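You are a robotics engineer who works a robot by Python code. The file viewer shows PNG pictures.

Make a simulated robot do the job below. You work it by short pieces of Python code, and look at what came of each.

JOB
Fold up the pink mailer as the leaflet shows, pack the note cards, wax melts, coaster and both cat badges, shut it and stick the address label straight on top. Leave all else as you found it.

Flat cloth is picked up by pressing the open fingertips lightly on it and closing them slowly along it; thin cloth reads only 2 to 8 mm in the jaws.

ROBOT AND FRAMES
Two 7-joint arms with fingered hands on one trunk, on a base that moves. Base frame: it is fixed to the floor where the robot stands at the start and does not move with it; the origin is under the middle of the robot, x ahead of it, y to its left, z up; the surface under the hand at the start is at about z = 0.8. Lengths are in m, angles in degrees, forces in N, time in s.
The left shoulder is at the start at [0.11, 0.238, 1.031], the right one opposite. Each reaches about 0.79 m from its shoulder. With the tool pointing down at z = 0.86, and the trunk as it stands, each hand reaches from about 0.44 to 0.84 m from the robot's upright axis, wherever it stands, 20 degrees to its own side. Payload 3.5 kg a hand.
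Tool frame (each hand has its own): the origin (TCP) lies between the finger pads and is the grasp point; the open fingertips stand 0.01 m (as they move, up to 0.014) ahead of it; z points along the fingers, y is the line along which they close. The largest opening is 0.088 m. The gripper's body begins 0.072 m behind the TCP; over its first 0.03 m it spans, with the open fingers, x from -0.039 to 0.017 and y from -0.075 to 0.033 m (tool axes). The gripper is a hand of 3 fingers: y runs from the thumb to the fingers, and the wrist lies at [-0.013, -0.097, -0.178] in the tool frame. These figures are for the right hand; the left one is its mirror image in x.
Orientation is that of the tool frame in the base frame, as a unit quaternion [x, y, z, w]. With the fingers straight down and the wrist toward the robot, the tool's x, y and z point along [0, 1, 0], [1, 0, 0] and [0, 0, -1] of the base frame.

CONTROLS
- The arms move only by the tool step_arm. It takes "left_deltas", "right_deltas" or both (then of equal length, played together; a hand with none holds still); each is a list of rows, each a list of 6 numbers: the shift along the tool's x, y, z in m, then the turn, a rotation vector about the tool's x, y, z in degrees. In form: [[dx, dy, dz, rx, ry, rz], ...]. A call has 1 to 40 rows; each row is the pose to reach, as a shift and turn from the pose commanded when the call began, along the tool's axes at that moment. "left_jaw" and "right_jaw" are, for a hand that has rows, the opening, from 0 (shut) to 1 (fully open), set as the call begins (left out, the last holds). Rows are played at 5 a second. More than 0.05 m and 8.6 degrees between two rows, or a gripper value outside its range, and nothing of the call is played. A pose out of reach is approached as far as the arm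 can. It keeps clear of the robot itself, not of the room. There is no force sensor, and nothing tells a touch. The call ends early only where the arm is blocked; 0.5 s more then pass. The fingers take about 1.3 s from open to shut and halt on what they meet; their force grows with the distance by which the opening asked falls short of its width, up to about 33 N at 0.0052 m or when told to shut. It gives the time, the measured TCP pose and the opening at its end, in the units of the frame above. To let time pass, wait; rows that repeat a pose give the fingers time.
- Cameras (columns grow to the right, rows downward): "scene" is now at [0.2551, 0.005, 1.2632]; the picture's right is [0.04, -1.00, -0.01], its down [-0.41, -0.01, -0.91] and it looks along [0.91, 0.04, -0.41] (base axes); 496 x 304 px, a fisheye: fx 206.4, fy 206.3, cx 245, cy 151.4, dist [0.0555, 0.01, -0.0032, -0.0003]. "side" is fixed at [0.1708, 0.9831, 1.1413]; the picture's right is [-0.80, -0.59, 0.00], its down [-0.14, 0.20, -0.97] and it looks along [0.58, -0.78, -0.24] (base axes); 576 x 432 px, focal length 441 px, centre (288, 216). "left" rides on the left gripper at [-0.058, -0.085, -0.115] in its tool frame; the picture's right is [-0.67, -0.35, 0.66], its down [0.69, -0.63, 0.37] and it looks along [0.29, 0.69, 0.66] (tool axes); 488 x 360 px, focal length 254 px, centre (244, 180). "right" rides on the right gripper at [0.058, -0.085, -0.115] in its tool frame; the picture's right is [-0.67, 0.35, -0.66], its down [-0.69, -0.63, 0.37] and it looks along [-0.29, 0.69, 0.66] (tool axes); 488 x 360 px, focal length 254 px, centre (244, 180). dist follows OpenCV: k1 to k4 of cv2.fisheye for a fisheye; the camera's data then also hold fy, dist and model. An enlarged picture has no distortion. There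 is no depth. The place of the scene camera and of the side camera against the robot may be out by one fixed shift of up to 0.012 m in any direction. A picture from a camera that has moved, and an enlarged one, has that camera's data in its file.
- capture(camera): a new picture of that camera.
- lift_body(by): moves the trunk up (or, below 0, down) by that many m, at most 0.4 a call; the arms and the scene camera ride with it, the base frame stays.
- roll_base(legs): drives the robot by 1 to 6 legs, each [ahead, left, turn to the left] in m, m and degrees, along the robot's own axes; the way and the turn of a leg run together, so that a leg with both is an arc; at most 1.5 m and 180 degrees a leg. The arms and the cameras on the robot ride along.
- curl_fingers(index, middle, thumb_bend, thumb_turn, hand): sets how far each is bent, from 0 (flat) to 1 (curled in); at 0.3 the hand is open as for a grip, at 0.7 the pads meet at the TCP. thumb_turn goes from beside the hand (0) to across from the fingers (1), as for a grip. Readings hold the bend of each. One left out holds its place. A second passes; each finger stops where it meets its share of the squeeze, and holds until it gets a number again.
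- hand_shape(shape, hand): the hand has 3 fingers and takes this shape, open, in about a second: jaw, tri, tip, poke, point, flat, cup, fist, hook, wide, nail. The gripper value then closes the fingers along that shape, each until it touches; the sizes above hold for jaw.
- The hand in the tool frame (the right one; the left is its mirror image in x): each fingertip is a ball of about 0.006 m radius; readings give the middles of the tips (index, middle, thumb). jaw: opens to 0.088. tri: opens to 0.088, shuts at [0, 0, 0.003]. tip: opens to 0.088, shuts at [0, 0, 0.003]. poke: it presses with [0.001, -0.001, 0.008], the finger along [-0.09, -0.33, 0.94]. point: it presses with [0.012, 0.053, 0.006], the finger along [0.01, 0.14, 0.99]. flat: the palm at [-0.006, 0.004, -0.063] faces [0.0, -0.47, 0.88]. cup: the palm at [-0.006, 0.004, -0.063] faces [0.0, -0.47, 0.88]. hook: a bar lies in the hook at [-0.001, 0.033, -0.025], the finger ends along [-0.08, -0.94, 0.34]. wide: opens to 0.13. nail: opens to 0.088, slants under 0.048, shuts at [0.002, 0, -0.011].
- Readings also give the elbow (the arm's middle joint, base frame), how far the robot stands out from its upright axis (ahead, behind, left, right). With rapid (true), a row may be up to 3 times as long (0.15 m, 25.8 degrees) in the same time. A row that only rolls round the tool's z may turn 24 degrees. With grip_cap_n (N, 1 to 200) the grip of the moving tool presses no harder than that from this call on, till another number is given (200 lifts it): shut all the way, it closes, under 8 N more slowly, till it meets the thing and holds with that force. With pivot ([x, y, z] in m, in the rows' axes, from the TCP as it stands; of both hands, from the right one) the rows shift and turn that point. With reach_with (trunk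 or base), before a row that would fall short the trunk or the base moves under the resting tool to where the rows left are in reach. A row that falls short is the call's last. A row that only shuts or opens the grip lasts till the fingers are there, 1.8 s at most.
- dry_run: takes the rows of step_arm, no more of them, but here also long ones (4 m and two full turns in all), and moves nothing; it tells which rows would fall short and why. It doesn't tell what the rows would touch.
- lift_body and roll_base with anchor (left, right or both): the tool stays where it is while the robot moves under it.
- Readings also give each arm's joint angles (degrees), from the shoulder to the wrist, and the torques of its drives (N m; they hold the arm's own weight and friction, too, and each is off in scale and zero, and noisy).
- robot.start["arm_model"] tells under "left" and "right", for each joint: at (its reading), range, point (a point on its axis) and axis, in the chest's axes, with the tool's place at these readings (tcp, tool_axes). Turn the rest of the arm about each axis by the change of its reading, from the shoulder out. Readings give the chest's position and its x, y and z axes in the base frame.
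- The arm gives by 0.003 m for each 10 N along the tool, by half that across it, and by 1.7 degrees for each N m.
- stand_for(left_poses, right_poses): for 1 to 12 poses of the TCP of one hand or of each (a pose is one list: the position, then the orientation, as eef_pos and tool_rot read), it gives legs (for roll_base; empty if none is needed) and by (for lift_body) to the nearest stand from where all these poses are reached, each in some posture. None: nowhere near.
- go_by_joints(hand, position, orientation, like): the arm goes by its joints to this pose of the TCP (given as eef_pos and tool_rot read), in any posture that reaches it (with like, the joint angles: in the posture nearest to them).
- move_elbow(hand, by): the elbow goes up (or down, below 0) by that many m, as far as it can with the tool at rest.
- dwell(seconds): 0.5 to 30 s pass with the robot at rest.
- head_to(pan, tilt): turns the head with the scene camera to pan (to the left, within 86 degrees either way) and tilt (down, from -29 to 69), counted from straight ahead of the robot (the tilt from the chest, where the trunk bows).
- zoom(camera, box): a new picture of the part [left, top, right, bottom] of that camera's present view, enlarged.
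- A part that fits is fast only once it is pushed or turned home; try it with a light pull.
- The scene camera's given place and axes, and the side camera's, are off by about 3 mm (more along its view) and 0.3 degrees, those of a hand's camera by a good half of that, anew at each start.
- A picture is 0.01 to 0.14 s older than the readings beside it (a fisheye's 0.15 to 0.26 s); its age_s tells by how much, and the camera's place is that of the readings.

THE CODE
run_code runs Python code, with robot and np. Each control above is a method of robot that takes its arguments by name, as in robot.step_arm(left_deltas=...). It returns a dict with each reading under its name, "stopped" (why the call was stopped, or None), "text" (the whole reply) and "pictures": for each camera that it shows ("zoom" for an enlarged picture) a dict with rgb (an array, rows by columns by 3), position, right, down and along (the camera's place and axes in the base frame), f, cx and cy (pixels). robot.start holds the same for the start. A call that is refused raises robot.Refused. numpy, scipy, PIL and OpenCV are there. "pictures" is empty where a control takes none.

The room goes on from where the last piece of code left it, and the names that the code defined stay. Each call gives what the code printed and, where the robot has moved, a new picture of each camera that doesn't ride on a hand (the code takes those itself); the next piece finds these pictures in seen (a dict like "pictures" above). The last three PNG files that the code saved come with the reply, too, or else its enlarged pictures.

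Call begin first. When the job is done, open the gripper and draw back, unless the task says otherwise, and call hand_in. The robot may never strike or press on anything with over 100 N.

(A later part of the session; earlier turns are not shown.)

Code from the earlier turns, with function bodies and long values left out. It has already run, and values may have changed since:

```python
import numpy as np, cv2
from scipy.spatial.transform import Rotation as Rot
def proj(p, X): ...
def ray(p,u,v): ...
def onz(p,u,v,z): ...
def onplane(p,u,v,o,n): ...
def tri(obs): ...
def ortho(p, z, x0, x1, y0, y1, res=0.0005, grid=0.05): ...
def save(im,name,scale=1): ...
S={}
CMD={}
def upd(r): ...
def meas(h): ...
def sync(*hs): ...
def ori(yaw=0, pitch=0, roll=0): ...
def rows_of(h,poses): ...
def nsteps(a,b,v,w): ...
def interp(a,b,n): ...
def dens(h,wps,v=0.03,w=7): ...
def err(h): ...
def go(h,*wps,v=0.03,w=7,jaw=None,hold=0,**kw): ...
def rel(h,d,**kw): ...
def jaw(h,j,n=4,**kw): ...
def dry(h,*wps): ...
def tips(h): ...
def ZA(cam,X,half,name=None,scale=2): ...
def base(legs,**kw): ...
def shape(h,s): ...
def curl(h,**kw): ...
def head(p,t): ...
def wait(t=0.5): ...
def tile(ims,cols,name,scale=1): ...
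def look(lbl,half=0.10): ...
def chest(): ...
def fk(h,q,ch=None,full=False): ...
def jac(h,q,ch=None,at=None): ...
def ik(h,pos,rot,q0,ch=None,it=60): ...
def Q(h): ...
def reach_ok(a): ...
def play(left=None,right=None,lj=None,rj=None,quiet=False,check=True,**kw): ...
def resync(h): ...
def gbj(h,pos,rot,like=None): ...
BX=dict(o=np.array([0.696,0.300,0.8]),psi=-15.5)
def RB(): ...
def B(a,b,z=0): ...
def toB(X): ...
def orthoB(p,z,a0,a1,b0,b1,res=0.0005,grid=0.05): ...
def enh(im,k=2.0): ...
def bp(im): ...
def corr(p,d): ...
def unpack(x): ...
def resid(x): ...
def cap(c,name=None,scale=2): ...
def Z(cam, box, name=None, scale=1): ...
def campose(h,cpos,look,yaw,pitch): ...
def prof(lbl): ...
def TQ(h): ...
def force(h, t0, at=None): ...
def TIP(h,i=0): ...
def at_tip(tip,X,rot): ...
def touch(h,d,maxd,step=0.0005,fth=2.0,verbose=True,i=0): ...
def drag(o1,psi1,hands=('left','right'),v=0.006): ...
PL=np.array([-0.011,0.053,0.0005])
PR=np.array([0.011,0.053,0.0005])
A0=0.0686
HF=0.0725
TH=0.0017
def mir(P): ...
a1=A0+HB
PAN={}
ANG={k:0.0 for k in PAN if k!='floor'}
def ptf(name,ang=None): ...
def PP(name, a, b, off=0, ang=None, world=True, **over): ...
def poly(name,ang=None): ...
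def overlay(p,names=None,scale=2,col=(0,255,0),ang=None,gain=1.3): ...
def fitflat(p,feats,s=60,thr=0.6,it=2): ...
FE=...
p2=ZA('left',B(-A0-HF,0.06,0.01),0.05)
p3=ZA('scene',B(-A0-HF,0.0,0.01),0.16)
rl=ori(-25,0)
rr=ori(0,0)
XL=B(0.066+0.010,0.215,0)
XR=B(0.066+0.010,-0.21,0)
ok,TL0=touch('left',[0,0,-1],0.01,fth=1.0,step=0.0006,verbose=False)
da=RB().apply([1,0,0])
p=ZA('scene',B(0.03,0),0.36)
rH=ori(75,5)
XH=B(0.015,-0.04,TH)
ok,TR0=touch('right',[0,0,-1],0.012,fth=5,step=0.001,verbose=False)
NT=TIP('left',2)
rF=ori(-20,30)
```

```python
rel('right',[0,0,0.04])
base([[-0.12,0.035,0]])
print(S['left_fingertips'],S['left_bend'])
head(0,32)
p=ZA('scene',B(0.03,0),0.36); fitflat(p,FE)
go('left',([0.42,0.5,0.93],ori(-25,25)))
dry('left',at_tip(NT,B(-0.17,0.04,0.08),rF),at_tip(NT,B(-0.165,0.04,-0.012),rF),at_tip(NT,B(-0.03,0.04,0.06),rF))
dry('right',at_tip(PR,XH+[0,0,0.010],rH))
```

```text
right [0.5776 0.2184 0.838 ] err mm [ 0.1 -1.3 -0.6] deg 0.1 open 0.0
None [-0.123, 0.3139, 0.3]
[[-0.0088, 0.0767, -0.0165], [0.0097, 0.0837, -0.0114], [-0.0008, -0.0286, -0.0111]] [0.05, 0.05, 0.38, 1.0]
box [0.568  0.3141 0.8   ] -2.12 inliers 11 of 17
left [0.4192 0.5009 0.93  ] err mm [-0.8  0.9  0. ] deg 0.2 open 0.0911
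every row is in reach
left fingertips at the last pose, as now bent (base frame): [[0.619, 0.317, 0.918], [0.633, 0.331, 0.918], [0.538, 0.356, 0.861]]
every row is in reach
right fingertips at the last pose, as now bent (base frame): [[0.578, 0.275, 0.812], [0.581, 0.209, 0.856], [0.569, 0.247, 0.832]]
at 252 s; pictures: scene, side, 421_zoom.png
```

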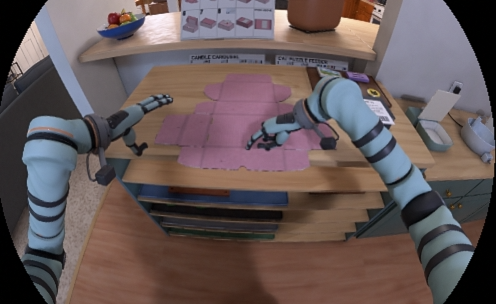

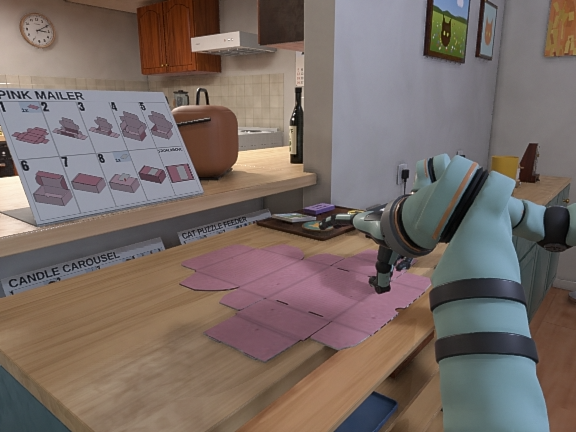

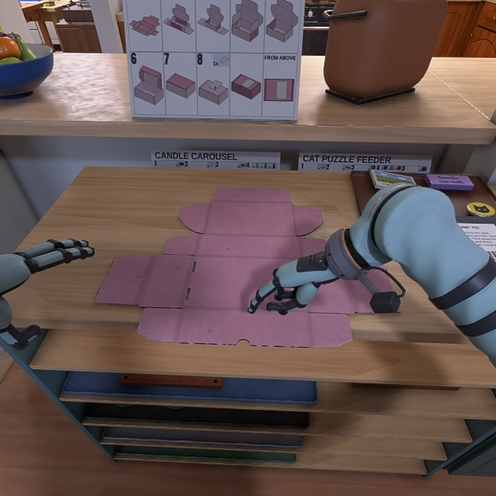

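```python
go('right',at_tip(PR,XH+[0,0,0.010],rH),v=0.025)
ok,TR0=touch('right',[0,0,-1],0.012,fth=5,step=0.001,verbose=False); print(ok,toB(tips('right')[0]))
bF=0.05
go('left',at_tip(NT,B(-0.17,bF,0.08),rF),at_tip(NT,B(-0.165,bF,-0.014),rF),v=0.025)
go('left',at_tip(NT,B(-A0-0.063,bF,-0.014),rF),v=0.01)
print([np.round(toB(t)*1000) for t in tips('left')])
rel('left',[0,0,0.002],quiet=True,hold=1); t1=TQ('left'); rel('left',[0,0,0.002],quiet=True,hold=1); T0=(t1+TQ('left'))/2
def arcF(th,r=0.063): return at_tip(NT,PP('F',-A0-r,bF,-0.007,F=th),rF)
for th in [0,5,10,20,30,45]:
    go('left',arcF(th),v=0.006,quiet=True,hold=1)
    print(th,np.round(RB().inv().apply(force('left',T0,tips('left')[2])),1),np.round(force('right',TR0),1))
ANG['F']=45
p2=cap('left'); p3=ZA('scene',B(-0.03,0.0,0.01),0.22)
tile([overlay(p2,scale=1.5),overlay(p3,scale=1.5)],2,'a.png')
```

```text
right [0.5754 0.2212 0.8071] err mm [-2.1  1.5 -0.5] deg 0.1 open 0.0
True [ 0.01354265 -0.03907432  0.00709947]
left [0.4314 0.3596 0.7904] err mm [-2.3 -0.9 -0.3] deg 0.1 open 0.0911
left [0.4661 0.3601 0.7911] err mm [-1.   0.8  0.4] deg 0.1 open 0.0911
[array([-51.,  16.,  44.]), array([-37.,  31.,  43.]), array([-133.,   51.,  -14.])]
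0 [-2.4  1.2 -0. ] [0.8 0.3 5.8]
5 [-0.6  0.7 -1.5] [1.4 0.1 5.9]
10 [-1.5  0.9 -1.8] [ 0.9 -0.8  7.3]
20 [-2.   0.8 -2.6] [ 1.2 -1.7  9.1]
30 [-1.9  0.7 -3.8] [ 1.  -2.8 12.4]
45 [-4.2  2.1 -3.1] [ 2.2 -3.3 13.6]
at 269 s; pictures: scene, side, a.png
```

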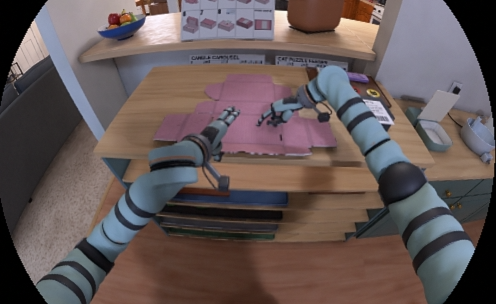

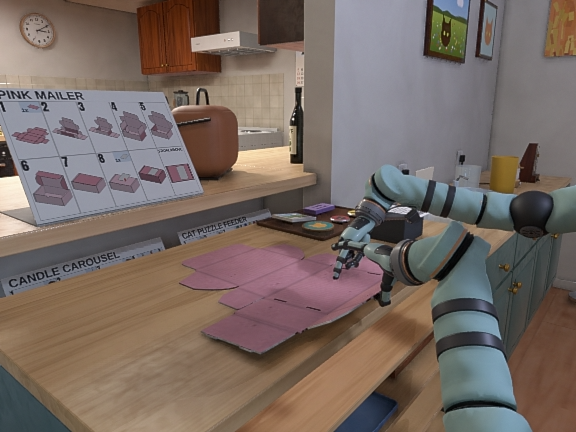

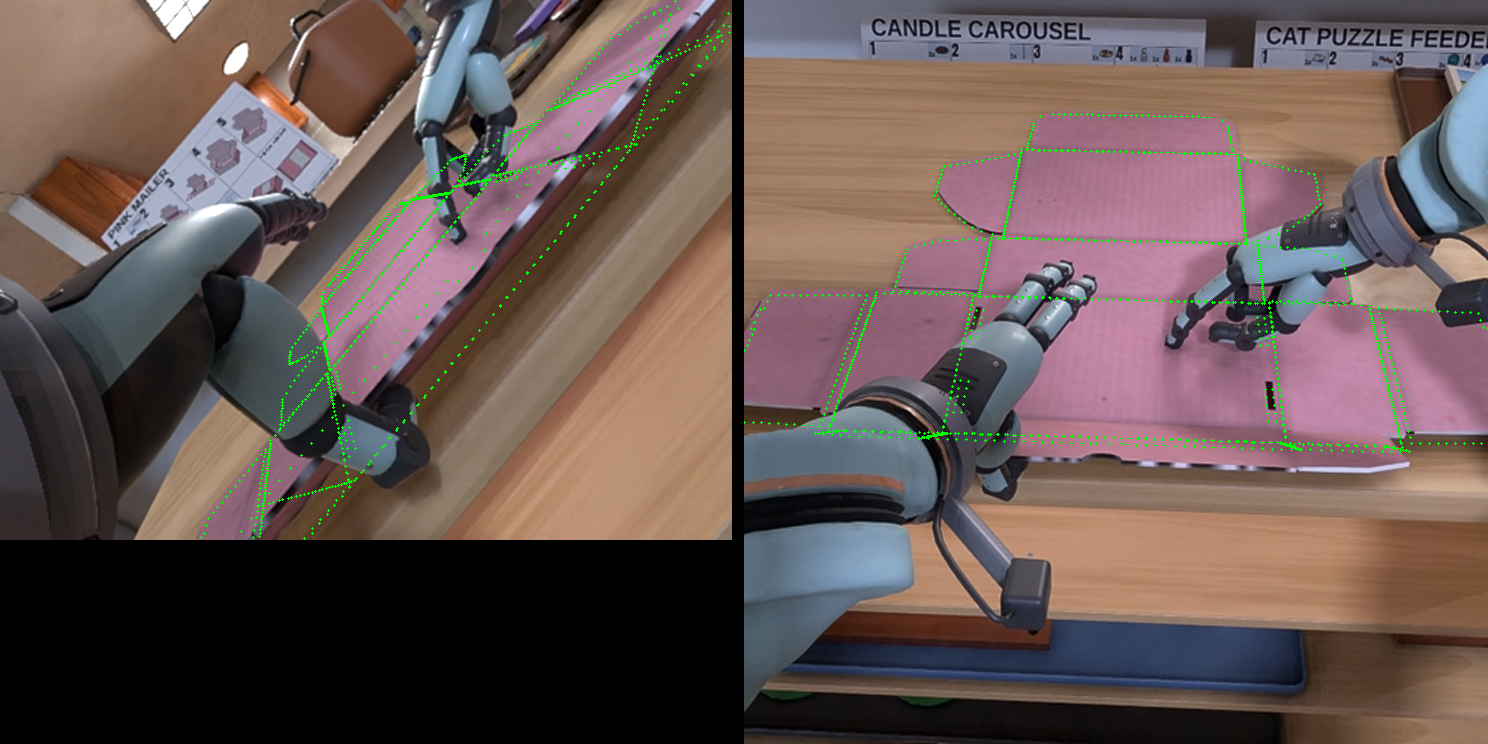

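```python
p3=ZA('side',B(-0.05,0.1,0.01),0.16); ims=[overlay(p3,scale=1.3)]
go('left',arcF(30),arcF(15),arcF(5),arcF(-5),v=0.008)
ANG['F']=0
p2=cap('left'); p3=ZA('side',B(-0.05,0.1,0.01),0.16)
ims+=[overlay(p3,scale=1.3)]
tile(ims,2,'a.png'); print(force('right',TR0))
```

```text
left [0.4663 0.3592 0.794 ] err mm [-1.7 -0.1  0.9] deg 0.3 open 0.0911
[ 0.50483511 -0.63704987  7.37372427]
at 272 s; pictures: scene, side, a.png
```

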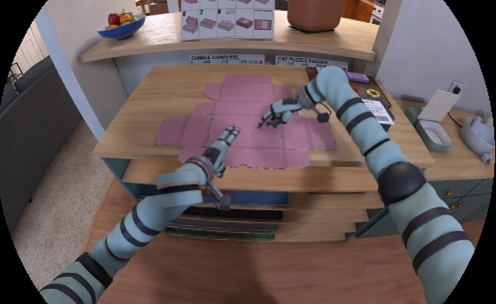

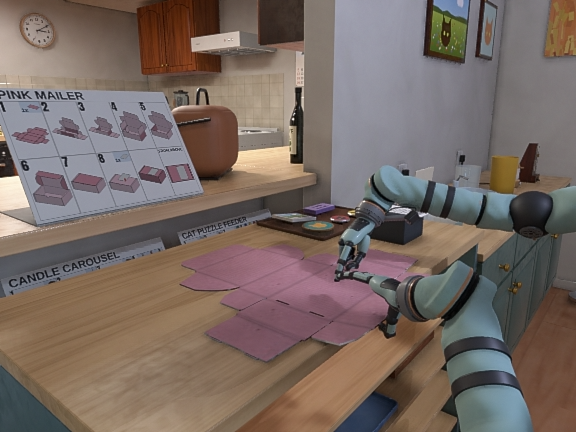

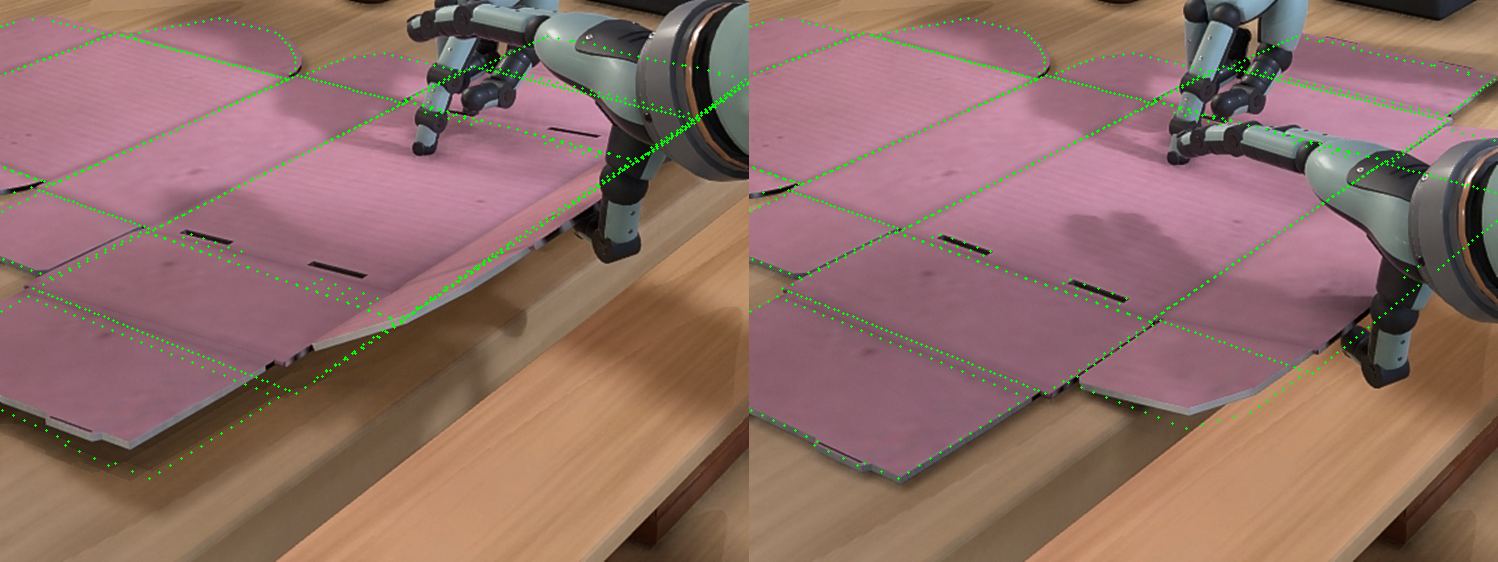

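```python
def press(h,X,rot,f=6,tip=None,up=0.04,start=0.0085,v=0.025):
    tip=(PL if h=='left' else PR) if tip is None else tip
    go(h,at_tip(tip,np.array(X)+[0,0,up],rot),at_tip(tip,np.array(X)+[0,0,start+0.002],rot),v=v,quiet=True)
    ok,T=touch(h,[0,0,-1],0.016,fth=f,step=0.001,verbose=False); print('press',h,ok,np.round(toB(tips(h)[0])*1000,1)); return T
rel('right',[0,0,0.03],quiet=True)
go('left',at_tip(NT,B(-0.17,bF,-0.012),rF),at_tip(NT,B(-0.18,0.015,0.02),rF))
curl('left',index=0.95,middle=0.95); wait(0.6); print(S['left_fingertips'])
TR0=press('right',B(-0.046,-0.003,TH),ori(98,3),f=7)
bF=0.012
go('left',at_tip(NT,B(-0.165,bF,-0.012),rF),at_tip(NT,B(-A0-0.06,bF,-0.010),rF),v=0.01)
rel('left',[0,0,0.002],quiet=True,hold=1); t1=TQ('left'); rel('left',[0,0,0.002],quiet=True,hold=1); T0=(t1+TQ('left'))/2
for th in [10,20,35,50,65,80]:
    go('left',arcF(th,0.058),v=0.006,quiet=True,hold=1)
    print(th,np.round(RB().inv().apply(force('left',T0,tips('left')[2])),1),np.round(force('right',TR0),1))
ANG['F']=80
p2=ZA('side',B(-0.05,0.05,0.02),0.2); p3=ZA('scene',B(-0.03,0.0,0.01),0.22)
tile([overlay(p2,scale=1.5),overlay(p3,scale=1.4)],2,'a.png')
```

```text
left [0.4167 0.3251 0.825 ] err mm [-0.8 -1.   0.3] deg 0.3 open 0.0911
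[[-0.0048, -0.0112, -0.0133], [0.008, -0.0146, -0.0187], [-0.0004, -0.0292, -0.0116]]
press right True [-47.2  -2.5   8.1]
left [0.4689 0.322  0.7963] err mm [0.2 0.8 1.6] deg 0.2 open 0.0206
10 [ 0.4 -0.3 -0.1] [ 1.1 -0.4  7.1]
20 [-1.5  0.2 -2.2] [ 1.  -0.4  7.3]
35 [-2.4  0.6 -3.2] [ 1.2 -1.2  8.3]
50 [-2.2 -0.2 -3.9] [ 1.5 -0.7  8.5]
65 [-3.5  0.2 -3. ] [ 2.3 -0.4  7.6]
80 [-4.6  0.4 -2.8] [ 2.7 -0.8  8.1]
at 292 s; pictures: scene, side, a.png
```

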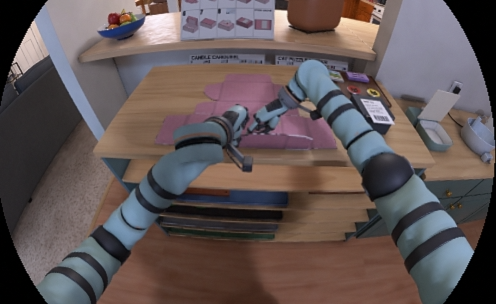

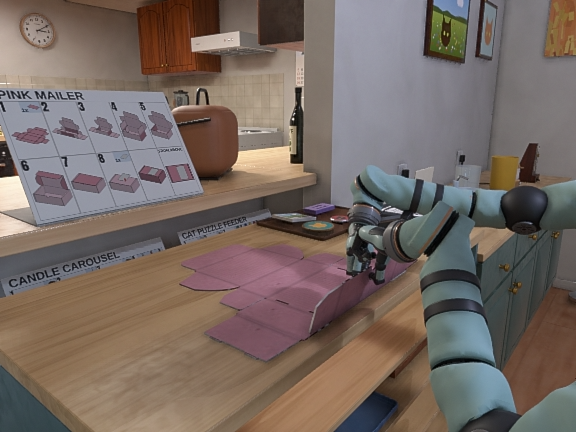

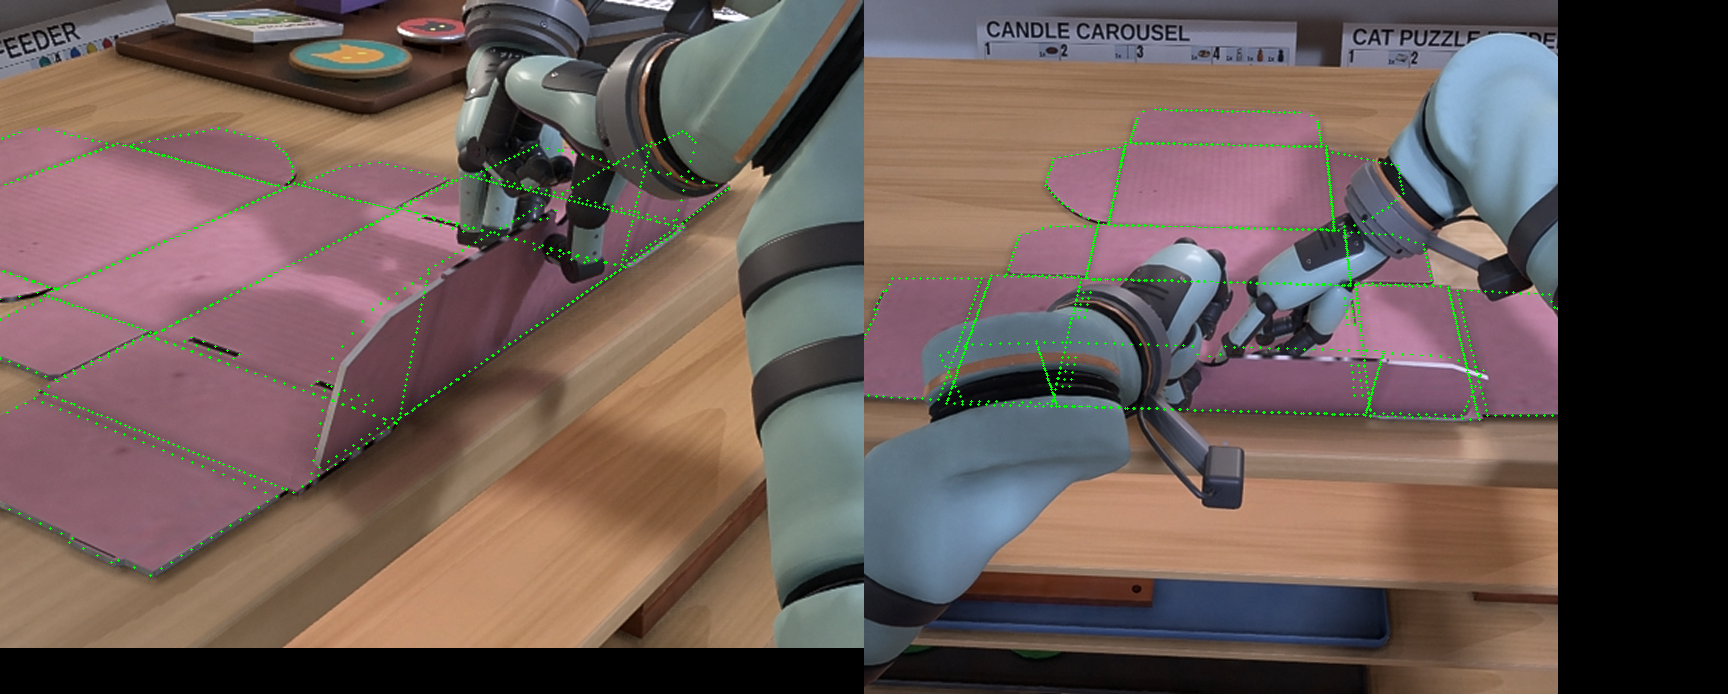

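```python
lib7=r'''
def gradim(p):
    if 'G' not in p:
        im=cv2.GaussianBlur(np.log(p['rgb'].astype(np.float32)+15),(0,0),1.0)
        p['G']=(cv2.Sobel(im,cv2.CV_32F,1,0),cv2.Sobel(im,cv2.CV_32F,0,1))
    return p['G']
def escore(pics,names,ang):
    sc=[]
    for p in pics:
        gx,gy=gradim(p); H,W=gx.shape[:2]
        for n in names:
            P=poly(n,ang); Q_=np.roll(P,-1,0)
            X=[];D=[]
            for a,b in zip(P,Q_):
                m=max(1,int(np.linalg.norm(a-b)/0.004)); t=(np.arange(m)+.5)/m
                X.append(a+(b-a)*t[:,None]); D.append(np.tile((b-a)/np.linalg.norm(b-a),(m,1)))
            X=np.vstack(X);D=np.vstack(D); uv=proj(p,X); d=proj(p,X+D*0.001)-uv; d/=np.linalg.norm(d,axis=1)[:,None]+1e-9
            u=(uv[:,0]-.5).astype(np.float32)[None]; v=(uv[:,1]-.5).astype(np.float32)[None]
            g=cv2.remap(gx,u,v,cv2.INTER_LINEAR)[0]*(-d[:,1:2])+cv2.remap(gy,u,v,cv2.INTER_LINEAR)[0]*d[:,0:1]
            sc.append(np.minimum(np.linalg.norm(g,axis=1),0.6))
    return np.concatenate(sc).mean()
def scan(pics,key,names,lo,hi,st=1.0,setit=True):
    ts=np.arange(lo,hi+st/2,st); s=np.array([escore(pics,names,{**ANG,key:t}) for t in ts])
    s2=np.convolve(np.r_[s[0],s,s[-1]],[.25,.5,.25],'valid'); k=int(np.argmax(s2))
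    if setit: ANG[key]=float(ts[k])
    print(key,'=',ts[k],'score %.2f vs median %.2f'%(s2[k],np.median(s)))
    return ts[k]
def look2(X=None,h1=0.2,h2=0.24,name='a.png',names=None,show=True):
    X=B(0,0,0.04) if X is None else X
    pics=[ZA('side',X,h1),ZA('scene',X,h2)]
    if show: show2(pics,name,names)
    return pics
def show2(pics,name='a.png',names=None):
    tile([overlay(p,names,scale=650/p['rgb'].shape[0]) for p in pics],len(pics),name)
'''
open('lib7.py','w').write(lib7); exec(lib7)
print(S['left_fingertips'])
pics=look2(show=False); scan(pics,'F',['F','eFL','eFR'],55,90)
go('left',arcF(65,0.058),arcF(50,0.058),v=0.006)
curl('left',index=0.1,middle=0.1); wait(1)
go('left',arcF(35,0.058),arcF(25,0.058),v=0.006)
pics=look2(show=False); scan(pics,'F',['F','eFL','eFR'],20,90); show2(pics)
```

```text
[[-0.0041, -0.0099, -0.041], [0.0082, -0.0096, -0.0422], [-0.0021, -0.0313, -0.011]]
F = 74.0 score 0.39 vs median 0.32
left [0.4852 0.3192 0.8455] err mm [-0.9 -1.4  0. ] deg 0.1 open 0.0206
left [0.4704 0.3203 0.8251] err mm [-2.8 -0.7  1.4] deg 0.1 open 0.0868
F = 42.0 score 0.49 vs median 0.30
at 298 s; pictures: scene, side, a.png
```

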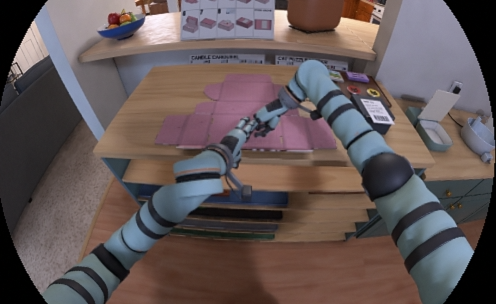

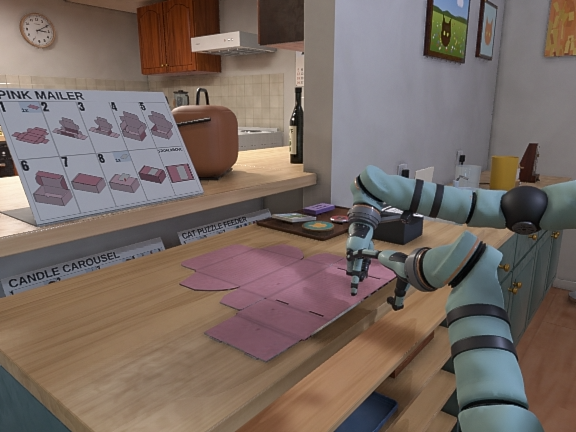

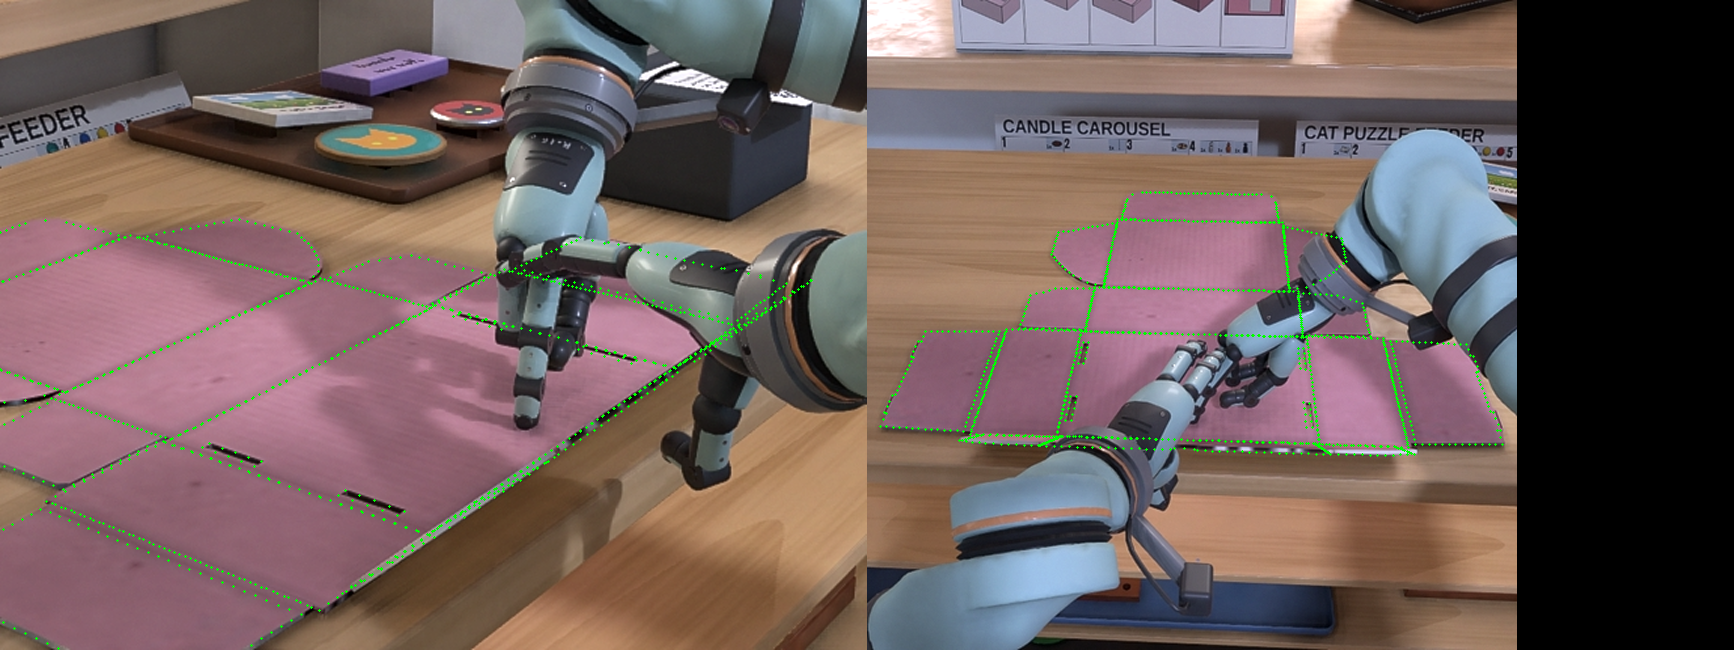

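```python
lib8=r'''
IM=(0.011,0.026,-0.066); MM=(-0.009,0.026,-0.066); TB=(0.004,-0.026,-0.081)
CH={
 'i':{'point':[IM,(0.011,0.037,-0.027),(0.011,0.046,-0.007),(0.011,0.053,0.0)],
      'open':[IM,(0.008,0.0365,-0.0275),(0.006,0.043,-0.0065),(0.005,0.049,0.002)],
      'shut':[IM,(0.008,0.021,-0.0225),(0.006,0.014,-0.004),(0.005,0.006,0.003)],
      'poke':[IM,(0.006,0.0175,-0.0225),(0.003,0.0075,-0.005),(0.001,0.002,0.003)],
      'flat':[IM,(0.011,0.055,-0.04),(0.010,0.07,-0.025),(0.009,0.078,-0.016)],
      'nail':[IM,(0.006,0.0475,-0.0325),(0.003,0.0385,-0.011),(0.001,0.027,-0.011)],
      'curl':[IM,(0.008,0.018,-0.026),(0.006,-0.004,-0.027),(0.004,-0.009,-0.041)]},
 'm':{'open':[MM,(-0.009,0.0525,-0.0315),(-0.009,0.055,-0.0085),(-0.009,0.05,0.003)],
      'shut':[MM,(-0.009,0.0315,-0.0225),(-0.009,0.018,-0.005),(-0.009,0.006,0.003)],
      'flat':[MM,(-0.009,0.058,-0.04),(-0.009,0.075,-0.023),(-0.009,0.085,-0.012)],
      'curl':[MM,(-0.009,0.024,-0.023),(-0.009,0.002,-0.023),(-0.008,-0.006,-0.042)]},
 't':{'point':[TB,(0.013,-0.0115,-0.046),(0.016,0.0085,-0.0225),(0.015,0.028,-0.022)],
      'open':[TB,(0.002,-0.0375,-0.04),(0.001,-0.0475,-0.0125),(0,-0.05,0.001)],
      'shut':[TB,(0.002,-0.025,-0.036),(0.001,-0.016,-0.0085),(0,-0.007,0.003)],
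      'poke':[TB,(0.005,-0.0375,-0.039),(0.007,-0.015,-0.0185),(0.009,0.002,-0.031)],
      'flat':[TB,(0.028,0.004,-0.058),(0.034,0.032,-0.046),(0.036,0.046,-0.039)],
      'nail':[TB,(0.002,-0.0385,-0.04),(0.001,-0.047,-0.0125),(0,-0.0286,-0.011)]}}
SH={'point':('point','curl','point'),'poke':('poke','curl','poke'),'open':('open','open','open'),'shut':('shut','shut','shut'),'flat':('flat','flat','flat'),
    'thumbF':('flat','flat','nail'),'thumbC':('curl','curl','nail'),'nail':('nail','curl','nail')}
def seg(a,b,r0,r1,nm,st=0.006):
    a=np.array(a,float);b=np.array(b,float); n=max(2,int(np.linalg.norm(b-a)/st)+1)
    return [(a+(b-a)*t,r0+(r1-r0)*t,nm) for t in np.linspace(0,1,n)]
def handS(h,sh):
    if isinstance(sh,float): chains=[np.array(CH[k]['shut'])*(1-sh)+np.array(CH[k]['open'])*sh for k in 'imt']
    elif isinstance(sh,str): chains=[CH[k][s] for k,s in zip('imt',SH[sh])]
    else: chains=[CH[k][s] if isinstance(s,str) else s for k,s in zip('imt',sh)]
    L=[]
    for k,c in zip('imt',chains):
        L+=seg(c[0],c[1],0.012 if k=='t' else 0.0075,0.010 if k=='t' else 0.007,k+'1')+seg(c[1],c[2],0.007,0.007,k+'2')+seg(c[2],c[3],0.006,0.006,k+'3')[:-1]+[(np.array(c[3],float),0.006,k+'tip')]
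    L+=seg((0.008,0.022,-0.069),(0.003,-0.04,-0.103),0.011,0.013,'palm')+seg((-0.010,0.022,-0.069),(-0.02,-0.04,-0.103),0.011,0.013,'palm')
    ax=np.array([0,0.602,0.799]); e1=np.array([1.,0,0]); e2=np.cross(ax,e1); c=np.array([-0.013,-0.049,-0.114])
    for t in np.arange(0,6.28,0.4): L.append((c+0.031*(np.cos(t)*e1+np.sin(t)*e2),0.008,'flange'))
    L+=seg((-0.013,-0.066,-0.137),(-0.013,-0.097,-0.178),0.043,0.047,'wrist',0.015)
    L+=[(np.array([0.061,-0.092,-0.122]),0.02,'cam')]+seg((0.02,-0.07,-0.125),(0.061,-0.092,-0.122),0.008,0.008,'cam')
    P=np.array([l[0] for l in L]); 
    if h=='left': P=P*[-1,1,1]
    return P,np.array([l[1] for l in L]),[l[2] for l in L]
FKO=np.array([0.005,0.001,-0.004])
def bodyS(h,pose,sh,q0=None,arm=True):
    P,r,nm=handS(h,sh); P=pose[1].apply(P)+pose[0]; q=None; e=0
    if arm:
        q,e=ik(h,pose[0]-FKO,pose[1],Q(h) if q0 is None else q0); _,_,pts,_=fk(h,q,None,True); pts=pts+FKO
        L=seg(pts[5],pts[4],0.045,0.047,'forearm',0.025)+seg(pts[4],pts[3],0.047,0.052,'forearm',0.025)+seg(pts[3],pts[1],0.052,0.052,'upper',0.04)
        P=np.vstack([P,[l[0] for l in L]]); r=np.r_[r,[l[1] for l in L]]; nm=nm+[l[2] for l in L]
    return P,r,nm,q,e
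def dpanel(Pb,name,ang):
    Rm,t=ptf(name,ang); X=(Pb-t)@Rm; V_=np.array(PAN[name][2]); W_=np.roll(V_,-1,0); p=X[:,None,:2]
    d=W_-V_; s=np.clip(((p-V_)*d).sum(-1)/(d*d).sum(-1),0,1); e=np.linalg.norm(p-V_-s[...,None]*d,axis=-1).min(1)
    c=((V_[:,1]>p[...,1])!=(W_[:,1]>p[...,1]))&(p[...,0]<d[:,0]*(p[...,1]-V_[:,1])/np.where(d[:,1]==0,1e-12,d[:,1])+V_[:,0])
    e[c.sum(1)%2==1]=0
    return np.hypot(e,X[:,2]-TH/2)-TH/2
OBS={'table':((0.455,-0.32,0.0),(1.02,0.78,0.8)),'disp':((0.555,-0.17,0.8),(0.69,-0.03,0.868)),'tray':((0.725,-0.3,0.8),(1.0,0.062,0.84)),'ledge':((0.95,-0.35,0.88),(1.5,1.2,0.94)),'leaflet':((0.96,0.15,0.94),(1.1,0.58,1.2))}
def dbox(P,lo,hi):
    q=np.maximum(np.array(lo)-P,P-np.array(hi)); return np.linalg.norm(np.maximum(q,0),axis=1)+np.minimum(q.max(1),0)
def clear(h,pose,sh,ang=None,thr=0.008,other=None,skip=(),arm=True,q0=None,tf=None,ret=False,pr=True,lbl=''):
    an={**ANG,**(ang or {})}; P,r,nm,q,e=bodyS(h,pose,sh,q0,arm); Pb=RB().inv().apply(P-BX['o']); out={}
    if tf is not None: Pb=(Pb-tf[1])@tf[0]
    D={n:dpanel(Pb,n,an)-r for n in PAN}
    D.update({n:dbox(P,*b)-r for n,b in OBS.items()})
    if other is not None:
        P2,r2,nm2,_,_=bodyS('left' if h=='right' else 'right',other[0],other[1],None,arm)
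        D['other']=(np.linalg.norm(P[:,None]-P2[None],axis=-1)-r2[None]).min(1)-r
    m=np.array([n not in skip for n in nm])
    for n,d in D.items():
        d=np.where(m,d,9); k=int(np.argmin(d))
        if d[k]<thr: out[n]=(nm[k],int(round(d[k]*1000)))
    if pr: print(lbl,h,'IKFAIL %.3f'%e if e>0.002 else '',out)
    if ret: return out,q,e
'''
open('lib8.py','w').write(lib8); exec(lib8)
clear('left',CMD['left'],'thumbF',other=(CMD['right'],'point'),thr=0.02)
clear('right',CMD['right'],'point',thr=0.02)
# plan: hold back wall, tilt floor up about the back crease
def tiltTF(t):
    Rm=Rot.from_rotvec([0,np.radians(t),0]).as_matrix(); p=np.array([A0,0,0]); return Rm,p-Rm@p
for yaw in (80,90,100):
    hp=at_tip(PR,B(0.098,-0.005,0.008),ori(yaw,0))
    r=robot.stand_for(right_poses=[list(hp[0])+list(hp[1].as_quat())]); print(yaw,r['text'])
    for t in (45,55,65): clear('right',hp,'point',ang={'K':t},tf=tiltTF(t),skip=('itip','i3'),thr=0.02,lbl=t)
```

```text
left  {'F': ('t1', 15), 'table': ('ttip', 16), 'other': ('itip', -2)}
 right  {'floor': ('itip', -4), 'F': ('itip', 16), 'table': ('itip', -2)}
80 legs: [[0.15, 0.0, 0.0]]
by: -0.1
45 right IKFAIL 0.069 {'K': ('i2', 7), 'eFR': ('forearm', -12), 'table': ('i2', 8)}
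55 right IKFAIL 0.069 {'F': ('forearm', 16), 'K': ('i2', 7), 'eFR': ('forearm', -29), 'table': ('i2', 8)}
65 right IKFAIL 0.069 {'floor': ('cam', 17), 'F': ('forearm', 11), 'K': ('i2', 7), 'eFR': ('forearm', -41), 'SR': ('cam', -3), 'table': ('i2', 8)}
90 legs: [[0.225, 0.0, 0.0]]
by: 0.0
45 right IKFAIL 0.092 {'K': ('i2', 7), 'eFR': ('forearm', -6), 'table': ('i2', 8)}
55 right IKFAIL 0.092 {'K': ('i2', 7), 'eFR': ('forearm', -22), 'table': ('i2', 8)}
65 right IKFAIL 0.092 {'F': ('forearm', 17), 'K': ('i2', 7), 'eFR': ('forearm', -33), 'SR': ('cam', 20), 'table': ('i2', 8)}
100 legs: [[0.225, 0.0, 0.0]]
by: -0.1
45 right IKFAIL 0.116 {'K': ('i2', 7), 'eFR': ('forearm', 1), 'table': ('i2', 8)}
55 right IKFAIL 0.116 {'K': ('i2', 7), 'eFR': ('forearm', -14), 'table': ('i2', 8)}
65 right IKFAIL 0.116 {'K': ('i2', 7), 'eFR': ('forearm', -25), 'table': ('i2', 8)}
at 298 s; pictures: scene, side
```

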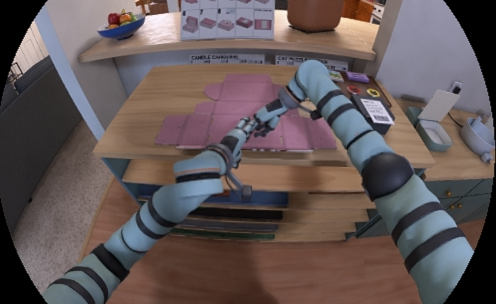

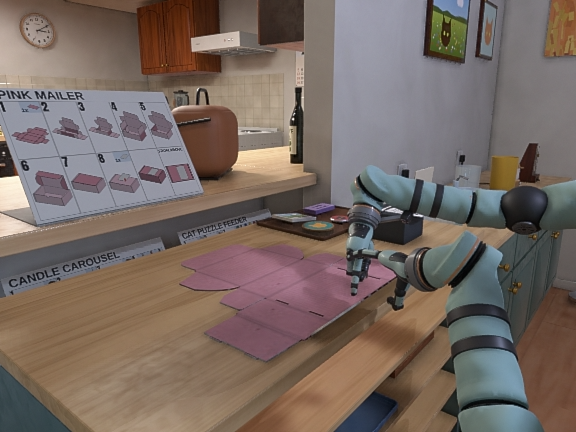

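```python
go('left',(CMD['left'][0]+[-0.04,0.02,0],None),([0.40,0.52,0.93],ori(-20,20)))
rel('right',[0,0,0.09]); go('right',([0.47,0.12,0.95],ori(40,5)))
shape('left','point')
def chest_at(x,y,hd):
    c,C=chest(); bx,by,bh=S['robot x, y, heading']; Rm=Rot.from_euler('z',hd-bh,degrees=True).as_matrix()
    return Rm@(c-[bx,by,0])+[x,y,0],Rm@C
def lidpose(th,yaw,pitch,roll,a=a1+0.02,b=0.085):
    return at_tip(PL,PP('lid',a,b,-0.007,K=th),ori(yaw,pitch,roll))
ch=chest_at(0.02,0.42,-22)
for th in (25,45,70,90,110,135):
    res=[]
    for yaw in (-60,-75,-90,-105):
        for pitch in (15,25,35,45):
            for roll in (-50,-25,0,25):
                ps=lidpose(th,yaw,pitch,roll)
                o,_,_=clear('left',ps,'point',ang={'K':th},skip=('itip','i3'),thr=0.03,arm=False,ret=True,pr=False)
                m=min([v[1] for v in o.values()]+[30])
                if m>-2:
                    q,e=ik('left',ps[0],ps[1],Q('left'),ch)
                    res.append((m,yaw,pitch,roll,round(e,3)))
    print(th,sorted([r for r in res if r[4]<0.002],reverse=True)[:9])
```

```text
left [0.398  0.5212 0.9334] err mm [-2.   1.2  3.4] deg 0.2 open 0.0862
right [0.5396 0.2628 0.8917] err mm [-0.6  0.9  0.8] deg 0.4 open 0.0805
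right [0.4694 0.1208 0.9496] err mm [-0.6  0.8 -0.4] deg 0.4 open 0.0805
25 []
45 []
70 [(2, -105, 35, -50, np.float64(0.0)), (1, -105, 45, 0, np.float64(0.0)), (1, -105, 45, -25, np.float64(0.0)), (1, -105, 35, -25, np.float64(0.0)), (1, -105, 25, -25, np.float64(0.0)), (1, -105, 15, -25, np.float64(0.0)), (0, -105, 45, -50, np.float64(0.0))]
90 [(3, -105, 25, -25, np.float64(0.0)), (3, -105, 15, -25, np.float64(0.0)), (2, -90, 15, -50, np.float64(0.001)), (2, -105, 45, -25, np.float64(0.0)), (2, -105, 35, -25, np.float64(0.0)), (1, -105, 45, 25, np.float64(0.0)), (1, -105, 45, 0, np.float64(0.0)), (1, -105, 35, 0, np.float64(0.0)), (1, -105, 25, 0, np.float64(0.0))]
110 [(5, -105, 15, -25, np.float64(0.0)), (4, -90, 15, -50, np.float64(0.0)), (4, -105, 25, -25, np.float64(0.0)), (3, -105, 35, -25, np.float64(0.0)), (3, -105, 15, 0, np.float64(0.0)), (2, -105, 35, 0, np.float64(0.0)), (2, -105, 25, 0, np.float64(0.0)), (1, -90, 15, -25, np.float64(0.0)), (1, -105, 45, 25, np.float64(0.0))]
135 [(6, -105, 15, -25, np.float64(0.0)), (4, -90, 15, -25, np.float64(0.0)), (4, -90, 15, -50, np.float64(0.0)), (4, -105, 25, -25, np.float64(0.0)), (4, -105, 15, 0, np.float64(0.0)), (3, -105, 25, 0, np.float64(0.0)), (2, -90, 15, 0, np.float64(0.0)), (2, -105, 35, 0, np.float64(0.0)), (2, -105, 35, -25, np.float64(0.0))]
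at 306 s; pictures: scene, side
```

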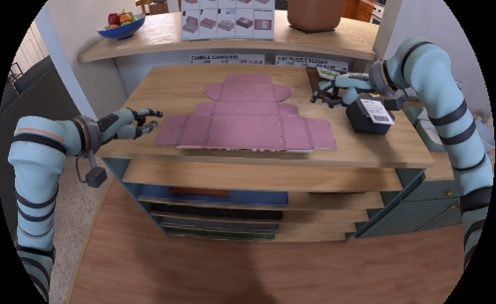

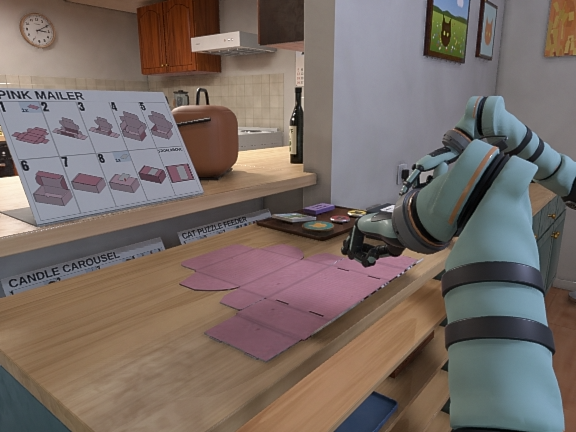

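```python
def wingpose(th,yaw,pitch,roll,a=0.212,b=0.133):
    return at_tip(PL,PP('lid',a,b,-0.007,K=th),ori(yaw,pitch,roll))
WP={30:(-60,52,0),45:(-70,52,-5),60:(-80,50,-10),75:(-90,45,-10),90:(-92,40,-10),110:(-92,35,-10),130:(-92,30,-10),140:(-92,30,-10)}
base([[0.135,0.10,-22]])
head(10,35)
hold=at_tip(PR,B(0.005,0.085,0.008),ori(25,0))
q=Q('left')
for th,o in WP.items():
    ps=wingpose(th,*o); _,q,e=clear('left',ps,'point',ang={'K':th,'wL':8},skip=('itip',),thr=0.015,other=(hold,'point'),q0=q,ret=True,lbl=th)
for th in (90,120,130,140): clear('right',hold,'point',ang={'K':th,'lid':5},skip=('itip','i3'),thr=0.02,lbl=th)
p=ZA('scene',B(0.03,0),0.36); fitflat(p,FE[:4]+FE[7:11]+[FE[12],FE[14]]); save(overlay(p,scale=1.5),'a.png')
```

```text
None [0.0325, 0.3909, -20.9]
30 left  {'wL': ('i1', -4), 'IL': ('cam', 6), 'table': ('forearm', -51)}
45 left  {'wL': ('i1', -3), 'table': ('forearm', -30)}
60 left  {'wL': ('i1', 1), 'table': ('forearm', -7)}
75 left  {'wL': ('i2', 5)}
90 left  {'wL': ('i2', 6)}
110 left  {'wL': ('i2', 7)}
130 left  {'wL': ('i2', 8)}
140 left  {'wL': ('i2', 8)}
90 right  {'floor': ('i2', 7), 'table': ('i2', 8)}
120 right  {'floor': ('i2', 7), 'lid': ('wrist', 10), 'tuck': ('wrist', 5), 'table': ('i2', 8)}
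130 right  {'floor': ('i2', 7), 'lid': ('wrist', -26), 'tuck': ('wrist', -41), 'table': ('i2', 8)}
140 right  {'floor': ('i2', 7), 'K': ('m1', 16), 'lid': ('wrist', -22), 'tuck': ('forearm', -42), 'wL': ('i1', 14), 'wR': ('forearm', 20), 'table': ('i2', 8)}
box [0.5684 0.3138 0.8   ] -1.66 inliers 10 of 10
at 309 s; pictures: scene, side, a.png
```

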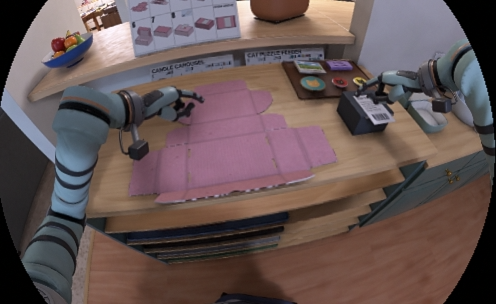

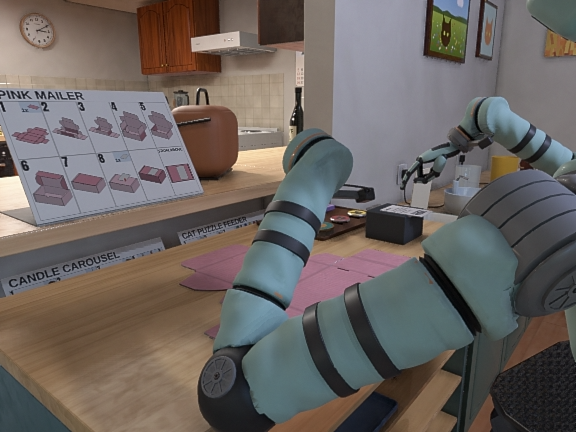

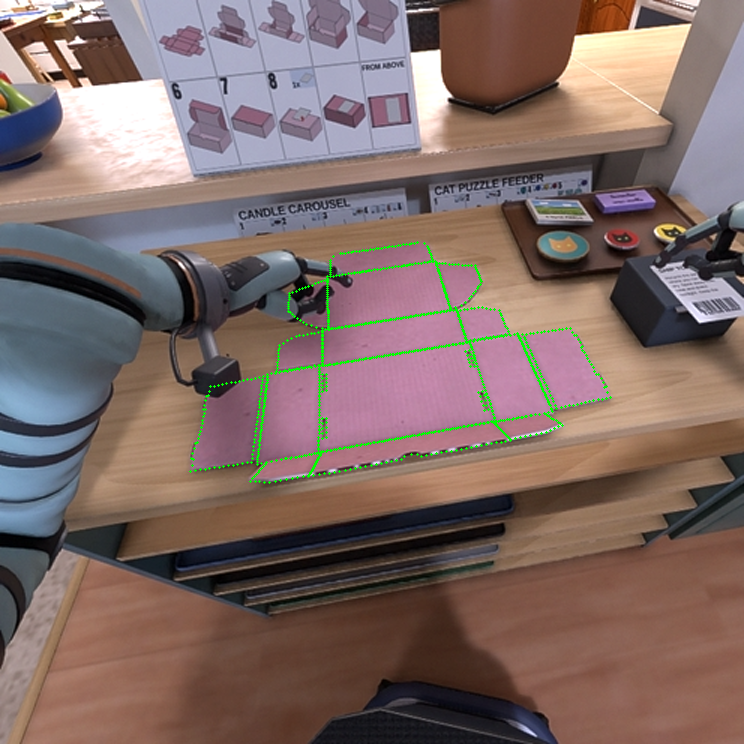

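```python
print(S['left_elbow'],S['right_elbow'],S['left_joint angles'],S['right_joint angles'])
clear('left',CMD['left'],'point',thr=0.05)
r=upd(robot.move_elbow(hand='left',by=0.2)); print(r['stopped'],S['left_elbow'],S['left_joint angles'],np.round(err('left')[0],1))
q=Q('left')
for th,o in WP.items():
    ps=wingpose(th,*o); _,q,e=clear('left',ps,'point',ang={'K':th,'wL':8},skip=('itip',),thr=0.03,q0=q,ret=True,lbl=th); print(np.round(q),np.round(fk('left',q,None,True)[2][3],2))
```

```text
[0.437, 0.7027, 0.8655] [0.1758, -0.1464, 0.9714] [44.1, 49.4, 1.1, 136.1, 81.3, -108.0, 63.7] [68.4, 60.3, -19.7, 105.7, 105.0, -97.1, 38.7]
 left  {'table': ('forearm', 12)}
None [0.4266, 0.7857, 1.0597] [65.1, 91.5, -38.4, 137.4, 68.8, -62.5, 77.0] [1.1 0.6 0.4]
30 left  {'wL': ('i1', -4), 'IL': ('cam', 7), 'table': ('cam', 8)}
[ 42.  75. -39.  80.   8.  36.  49.] [0.42 0.78 0.95]
45 left  {'wL': ('i1', -2)}
[ 50.  80. -47.  78.   1.  50.  57.] [0.43 0.78 0.98]
60 left  {'wL': ('i1', 2)}
[ 56.  83. -54.  76.  -7.  63.  64.] [0.44 0.77 1.  ]
75 left  {'wL': ('i2', 5)}
[ 63.  85. -58.  75. -19.  76.  67.] [0.44 0.77 1.02]
90 left  {'wL': ('i2', 6)}
[ 63.  92. -58.  85. -21.  73.  71.] [0.43 0.79 1.05]
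110 left  {'wL': ('i2', 7)}
[ 60. 101. -58.  99. -18.  66.  73.] [0.4  0.81 1.08]
130 left  {'wL': ('i2', 8)}
[ 58. 107. -59. 109. -17.  59.  73.] [0.38 0.82 1.1 ]
140 left  {'wL': ('i2', 8)}
[ 55. 108. -61. 113. -13.  56.  69.] [0.37 0.82 1.1 ]
at 310 s; pictures: scene, side
```

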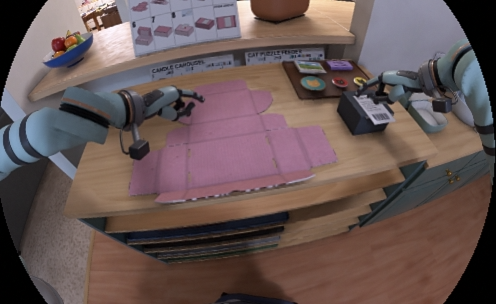

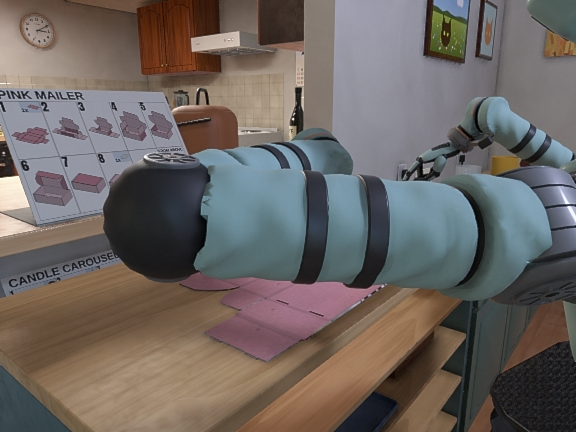

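```python
_play=play
def elbow_warn():
    for h in ('left','right'):
        e=np.array(S[h+'_elbow']); d=dbox(e[None],*OBS['table'])[0]-0.06
        if d<0.05: print('!! %s elbow near table: %.3f'%(h,d),e)
def play(*a,**k):
    r=_play(*a,**k); elbow_warn(); return r
r=upd(robot.move_elbow(hand='right',by=0.06)); print(S['right_elbow'])
go('left',at_tip(PL,B(0.16,0.26,0.16),ori(-60,35,-15)))
rP=ori(35,0)
def fw(th,off=0.007,r=0.042): return at_tip(PR,PP('F',-A0-r,0.0,off,F=th),rP)
for th in (42,25,10): clear('right',fw(th),'point',ang={'F':th},skip=('itip','i3'),thr=0.02,lbl=th)
go('right',(fw(42)[0]+[0,0,0.08],rP),fw(42,0.012))
print(S['left_elbow'],S['right_elbow'])
rel('right',[0,0,-0.001],quiet=True,hold=1); T0=TQ('right')
for th in (40,32,24,16,8):
    go('right',fw(th),v=0.003,quiet=True,hold=1); print(th,np.round(force('right',T0),1))
pics=look2(B(0.08,0,0.06),0.3,0.33)
```

```text
[0.1513, -0.1633, 1.0276]
left [0.7154 0.6085 0.9293] err mm [-1.1  0.2  1.1] deg 0.2 open 0.0
!! left elbow near table: 0.045 [0.3963 0.7736 0.8869]
42 right  {'F': ('m2', 1)}
25 right  {'F': ('i2', 4)}
10 right  {'F': ('i2', 6), 'table': ('i2', 16)}
right [0.4388 0.2752 0.8413] err mm [-0.8 -1.8  2.9] deg 0.3 open 0.0805
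!! left elbow near table: 0.050 [0.392  0.7761 0.8898]
[0.392, 0.7761, 0.8898] [0.2875, -0.0655, 0.9784]
!! left elbow near table: 0.050 [0.392  0.7761 0.8898]
!! left elbow near table: 0.050 [0.392  0.7761 0.8898]
40 [-0.6 -0.7  0.9]
!! left elbow near table: 0.050 [0.392  0.7761 0.8898]
32 [-0.5 -0.9  2.3]
!! left elbow near table: 0.050 [0.392  0.7761 0.8898]
24 [-0.1 -0.6  3. ]
!! left elbow near table: 0.050 [0.392  0.7761 0.8898]
16 [-0.6 -1.2  4.6]
!! left elbow near table: 0.050 [0.392  0.7761 0.8898]
8 [ 0.  -0.2  3.7]
at 323 s; pictures: scene, side, a.png
```

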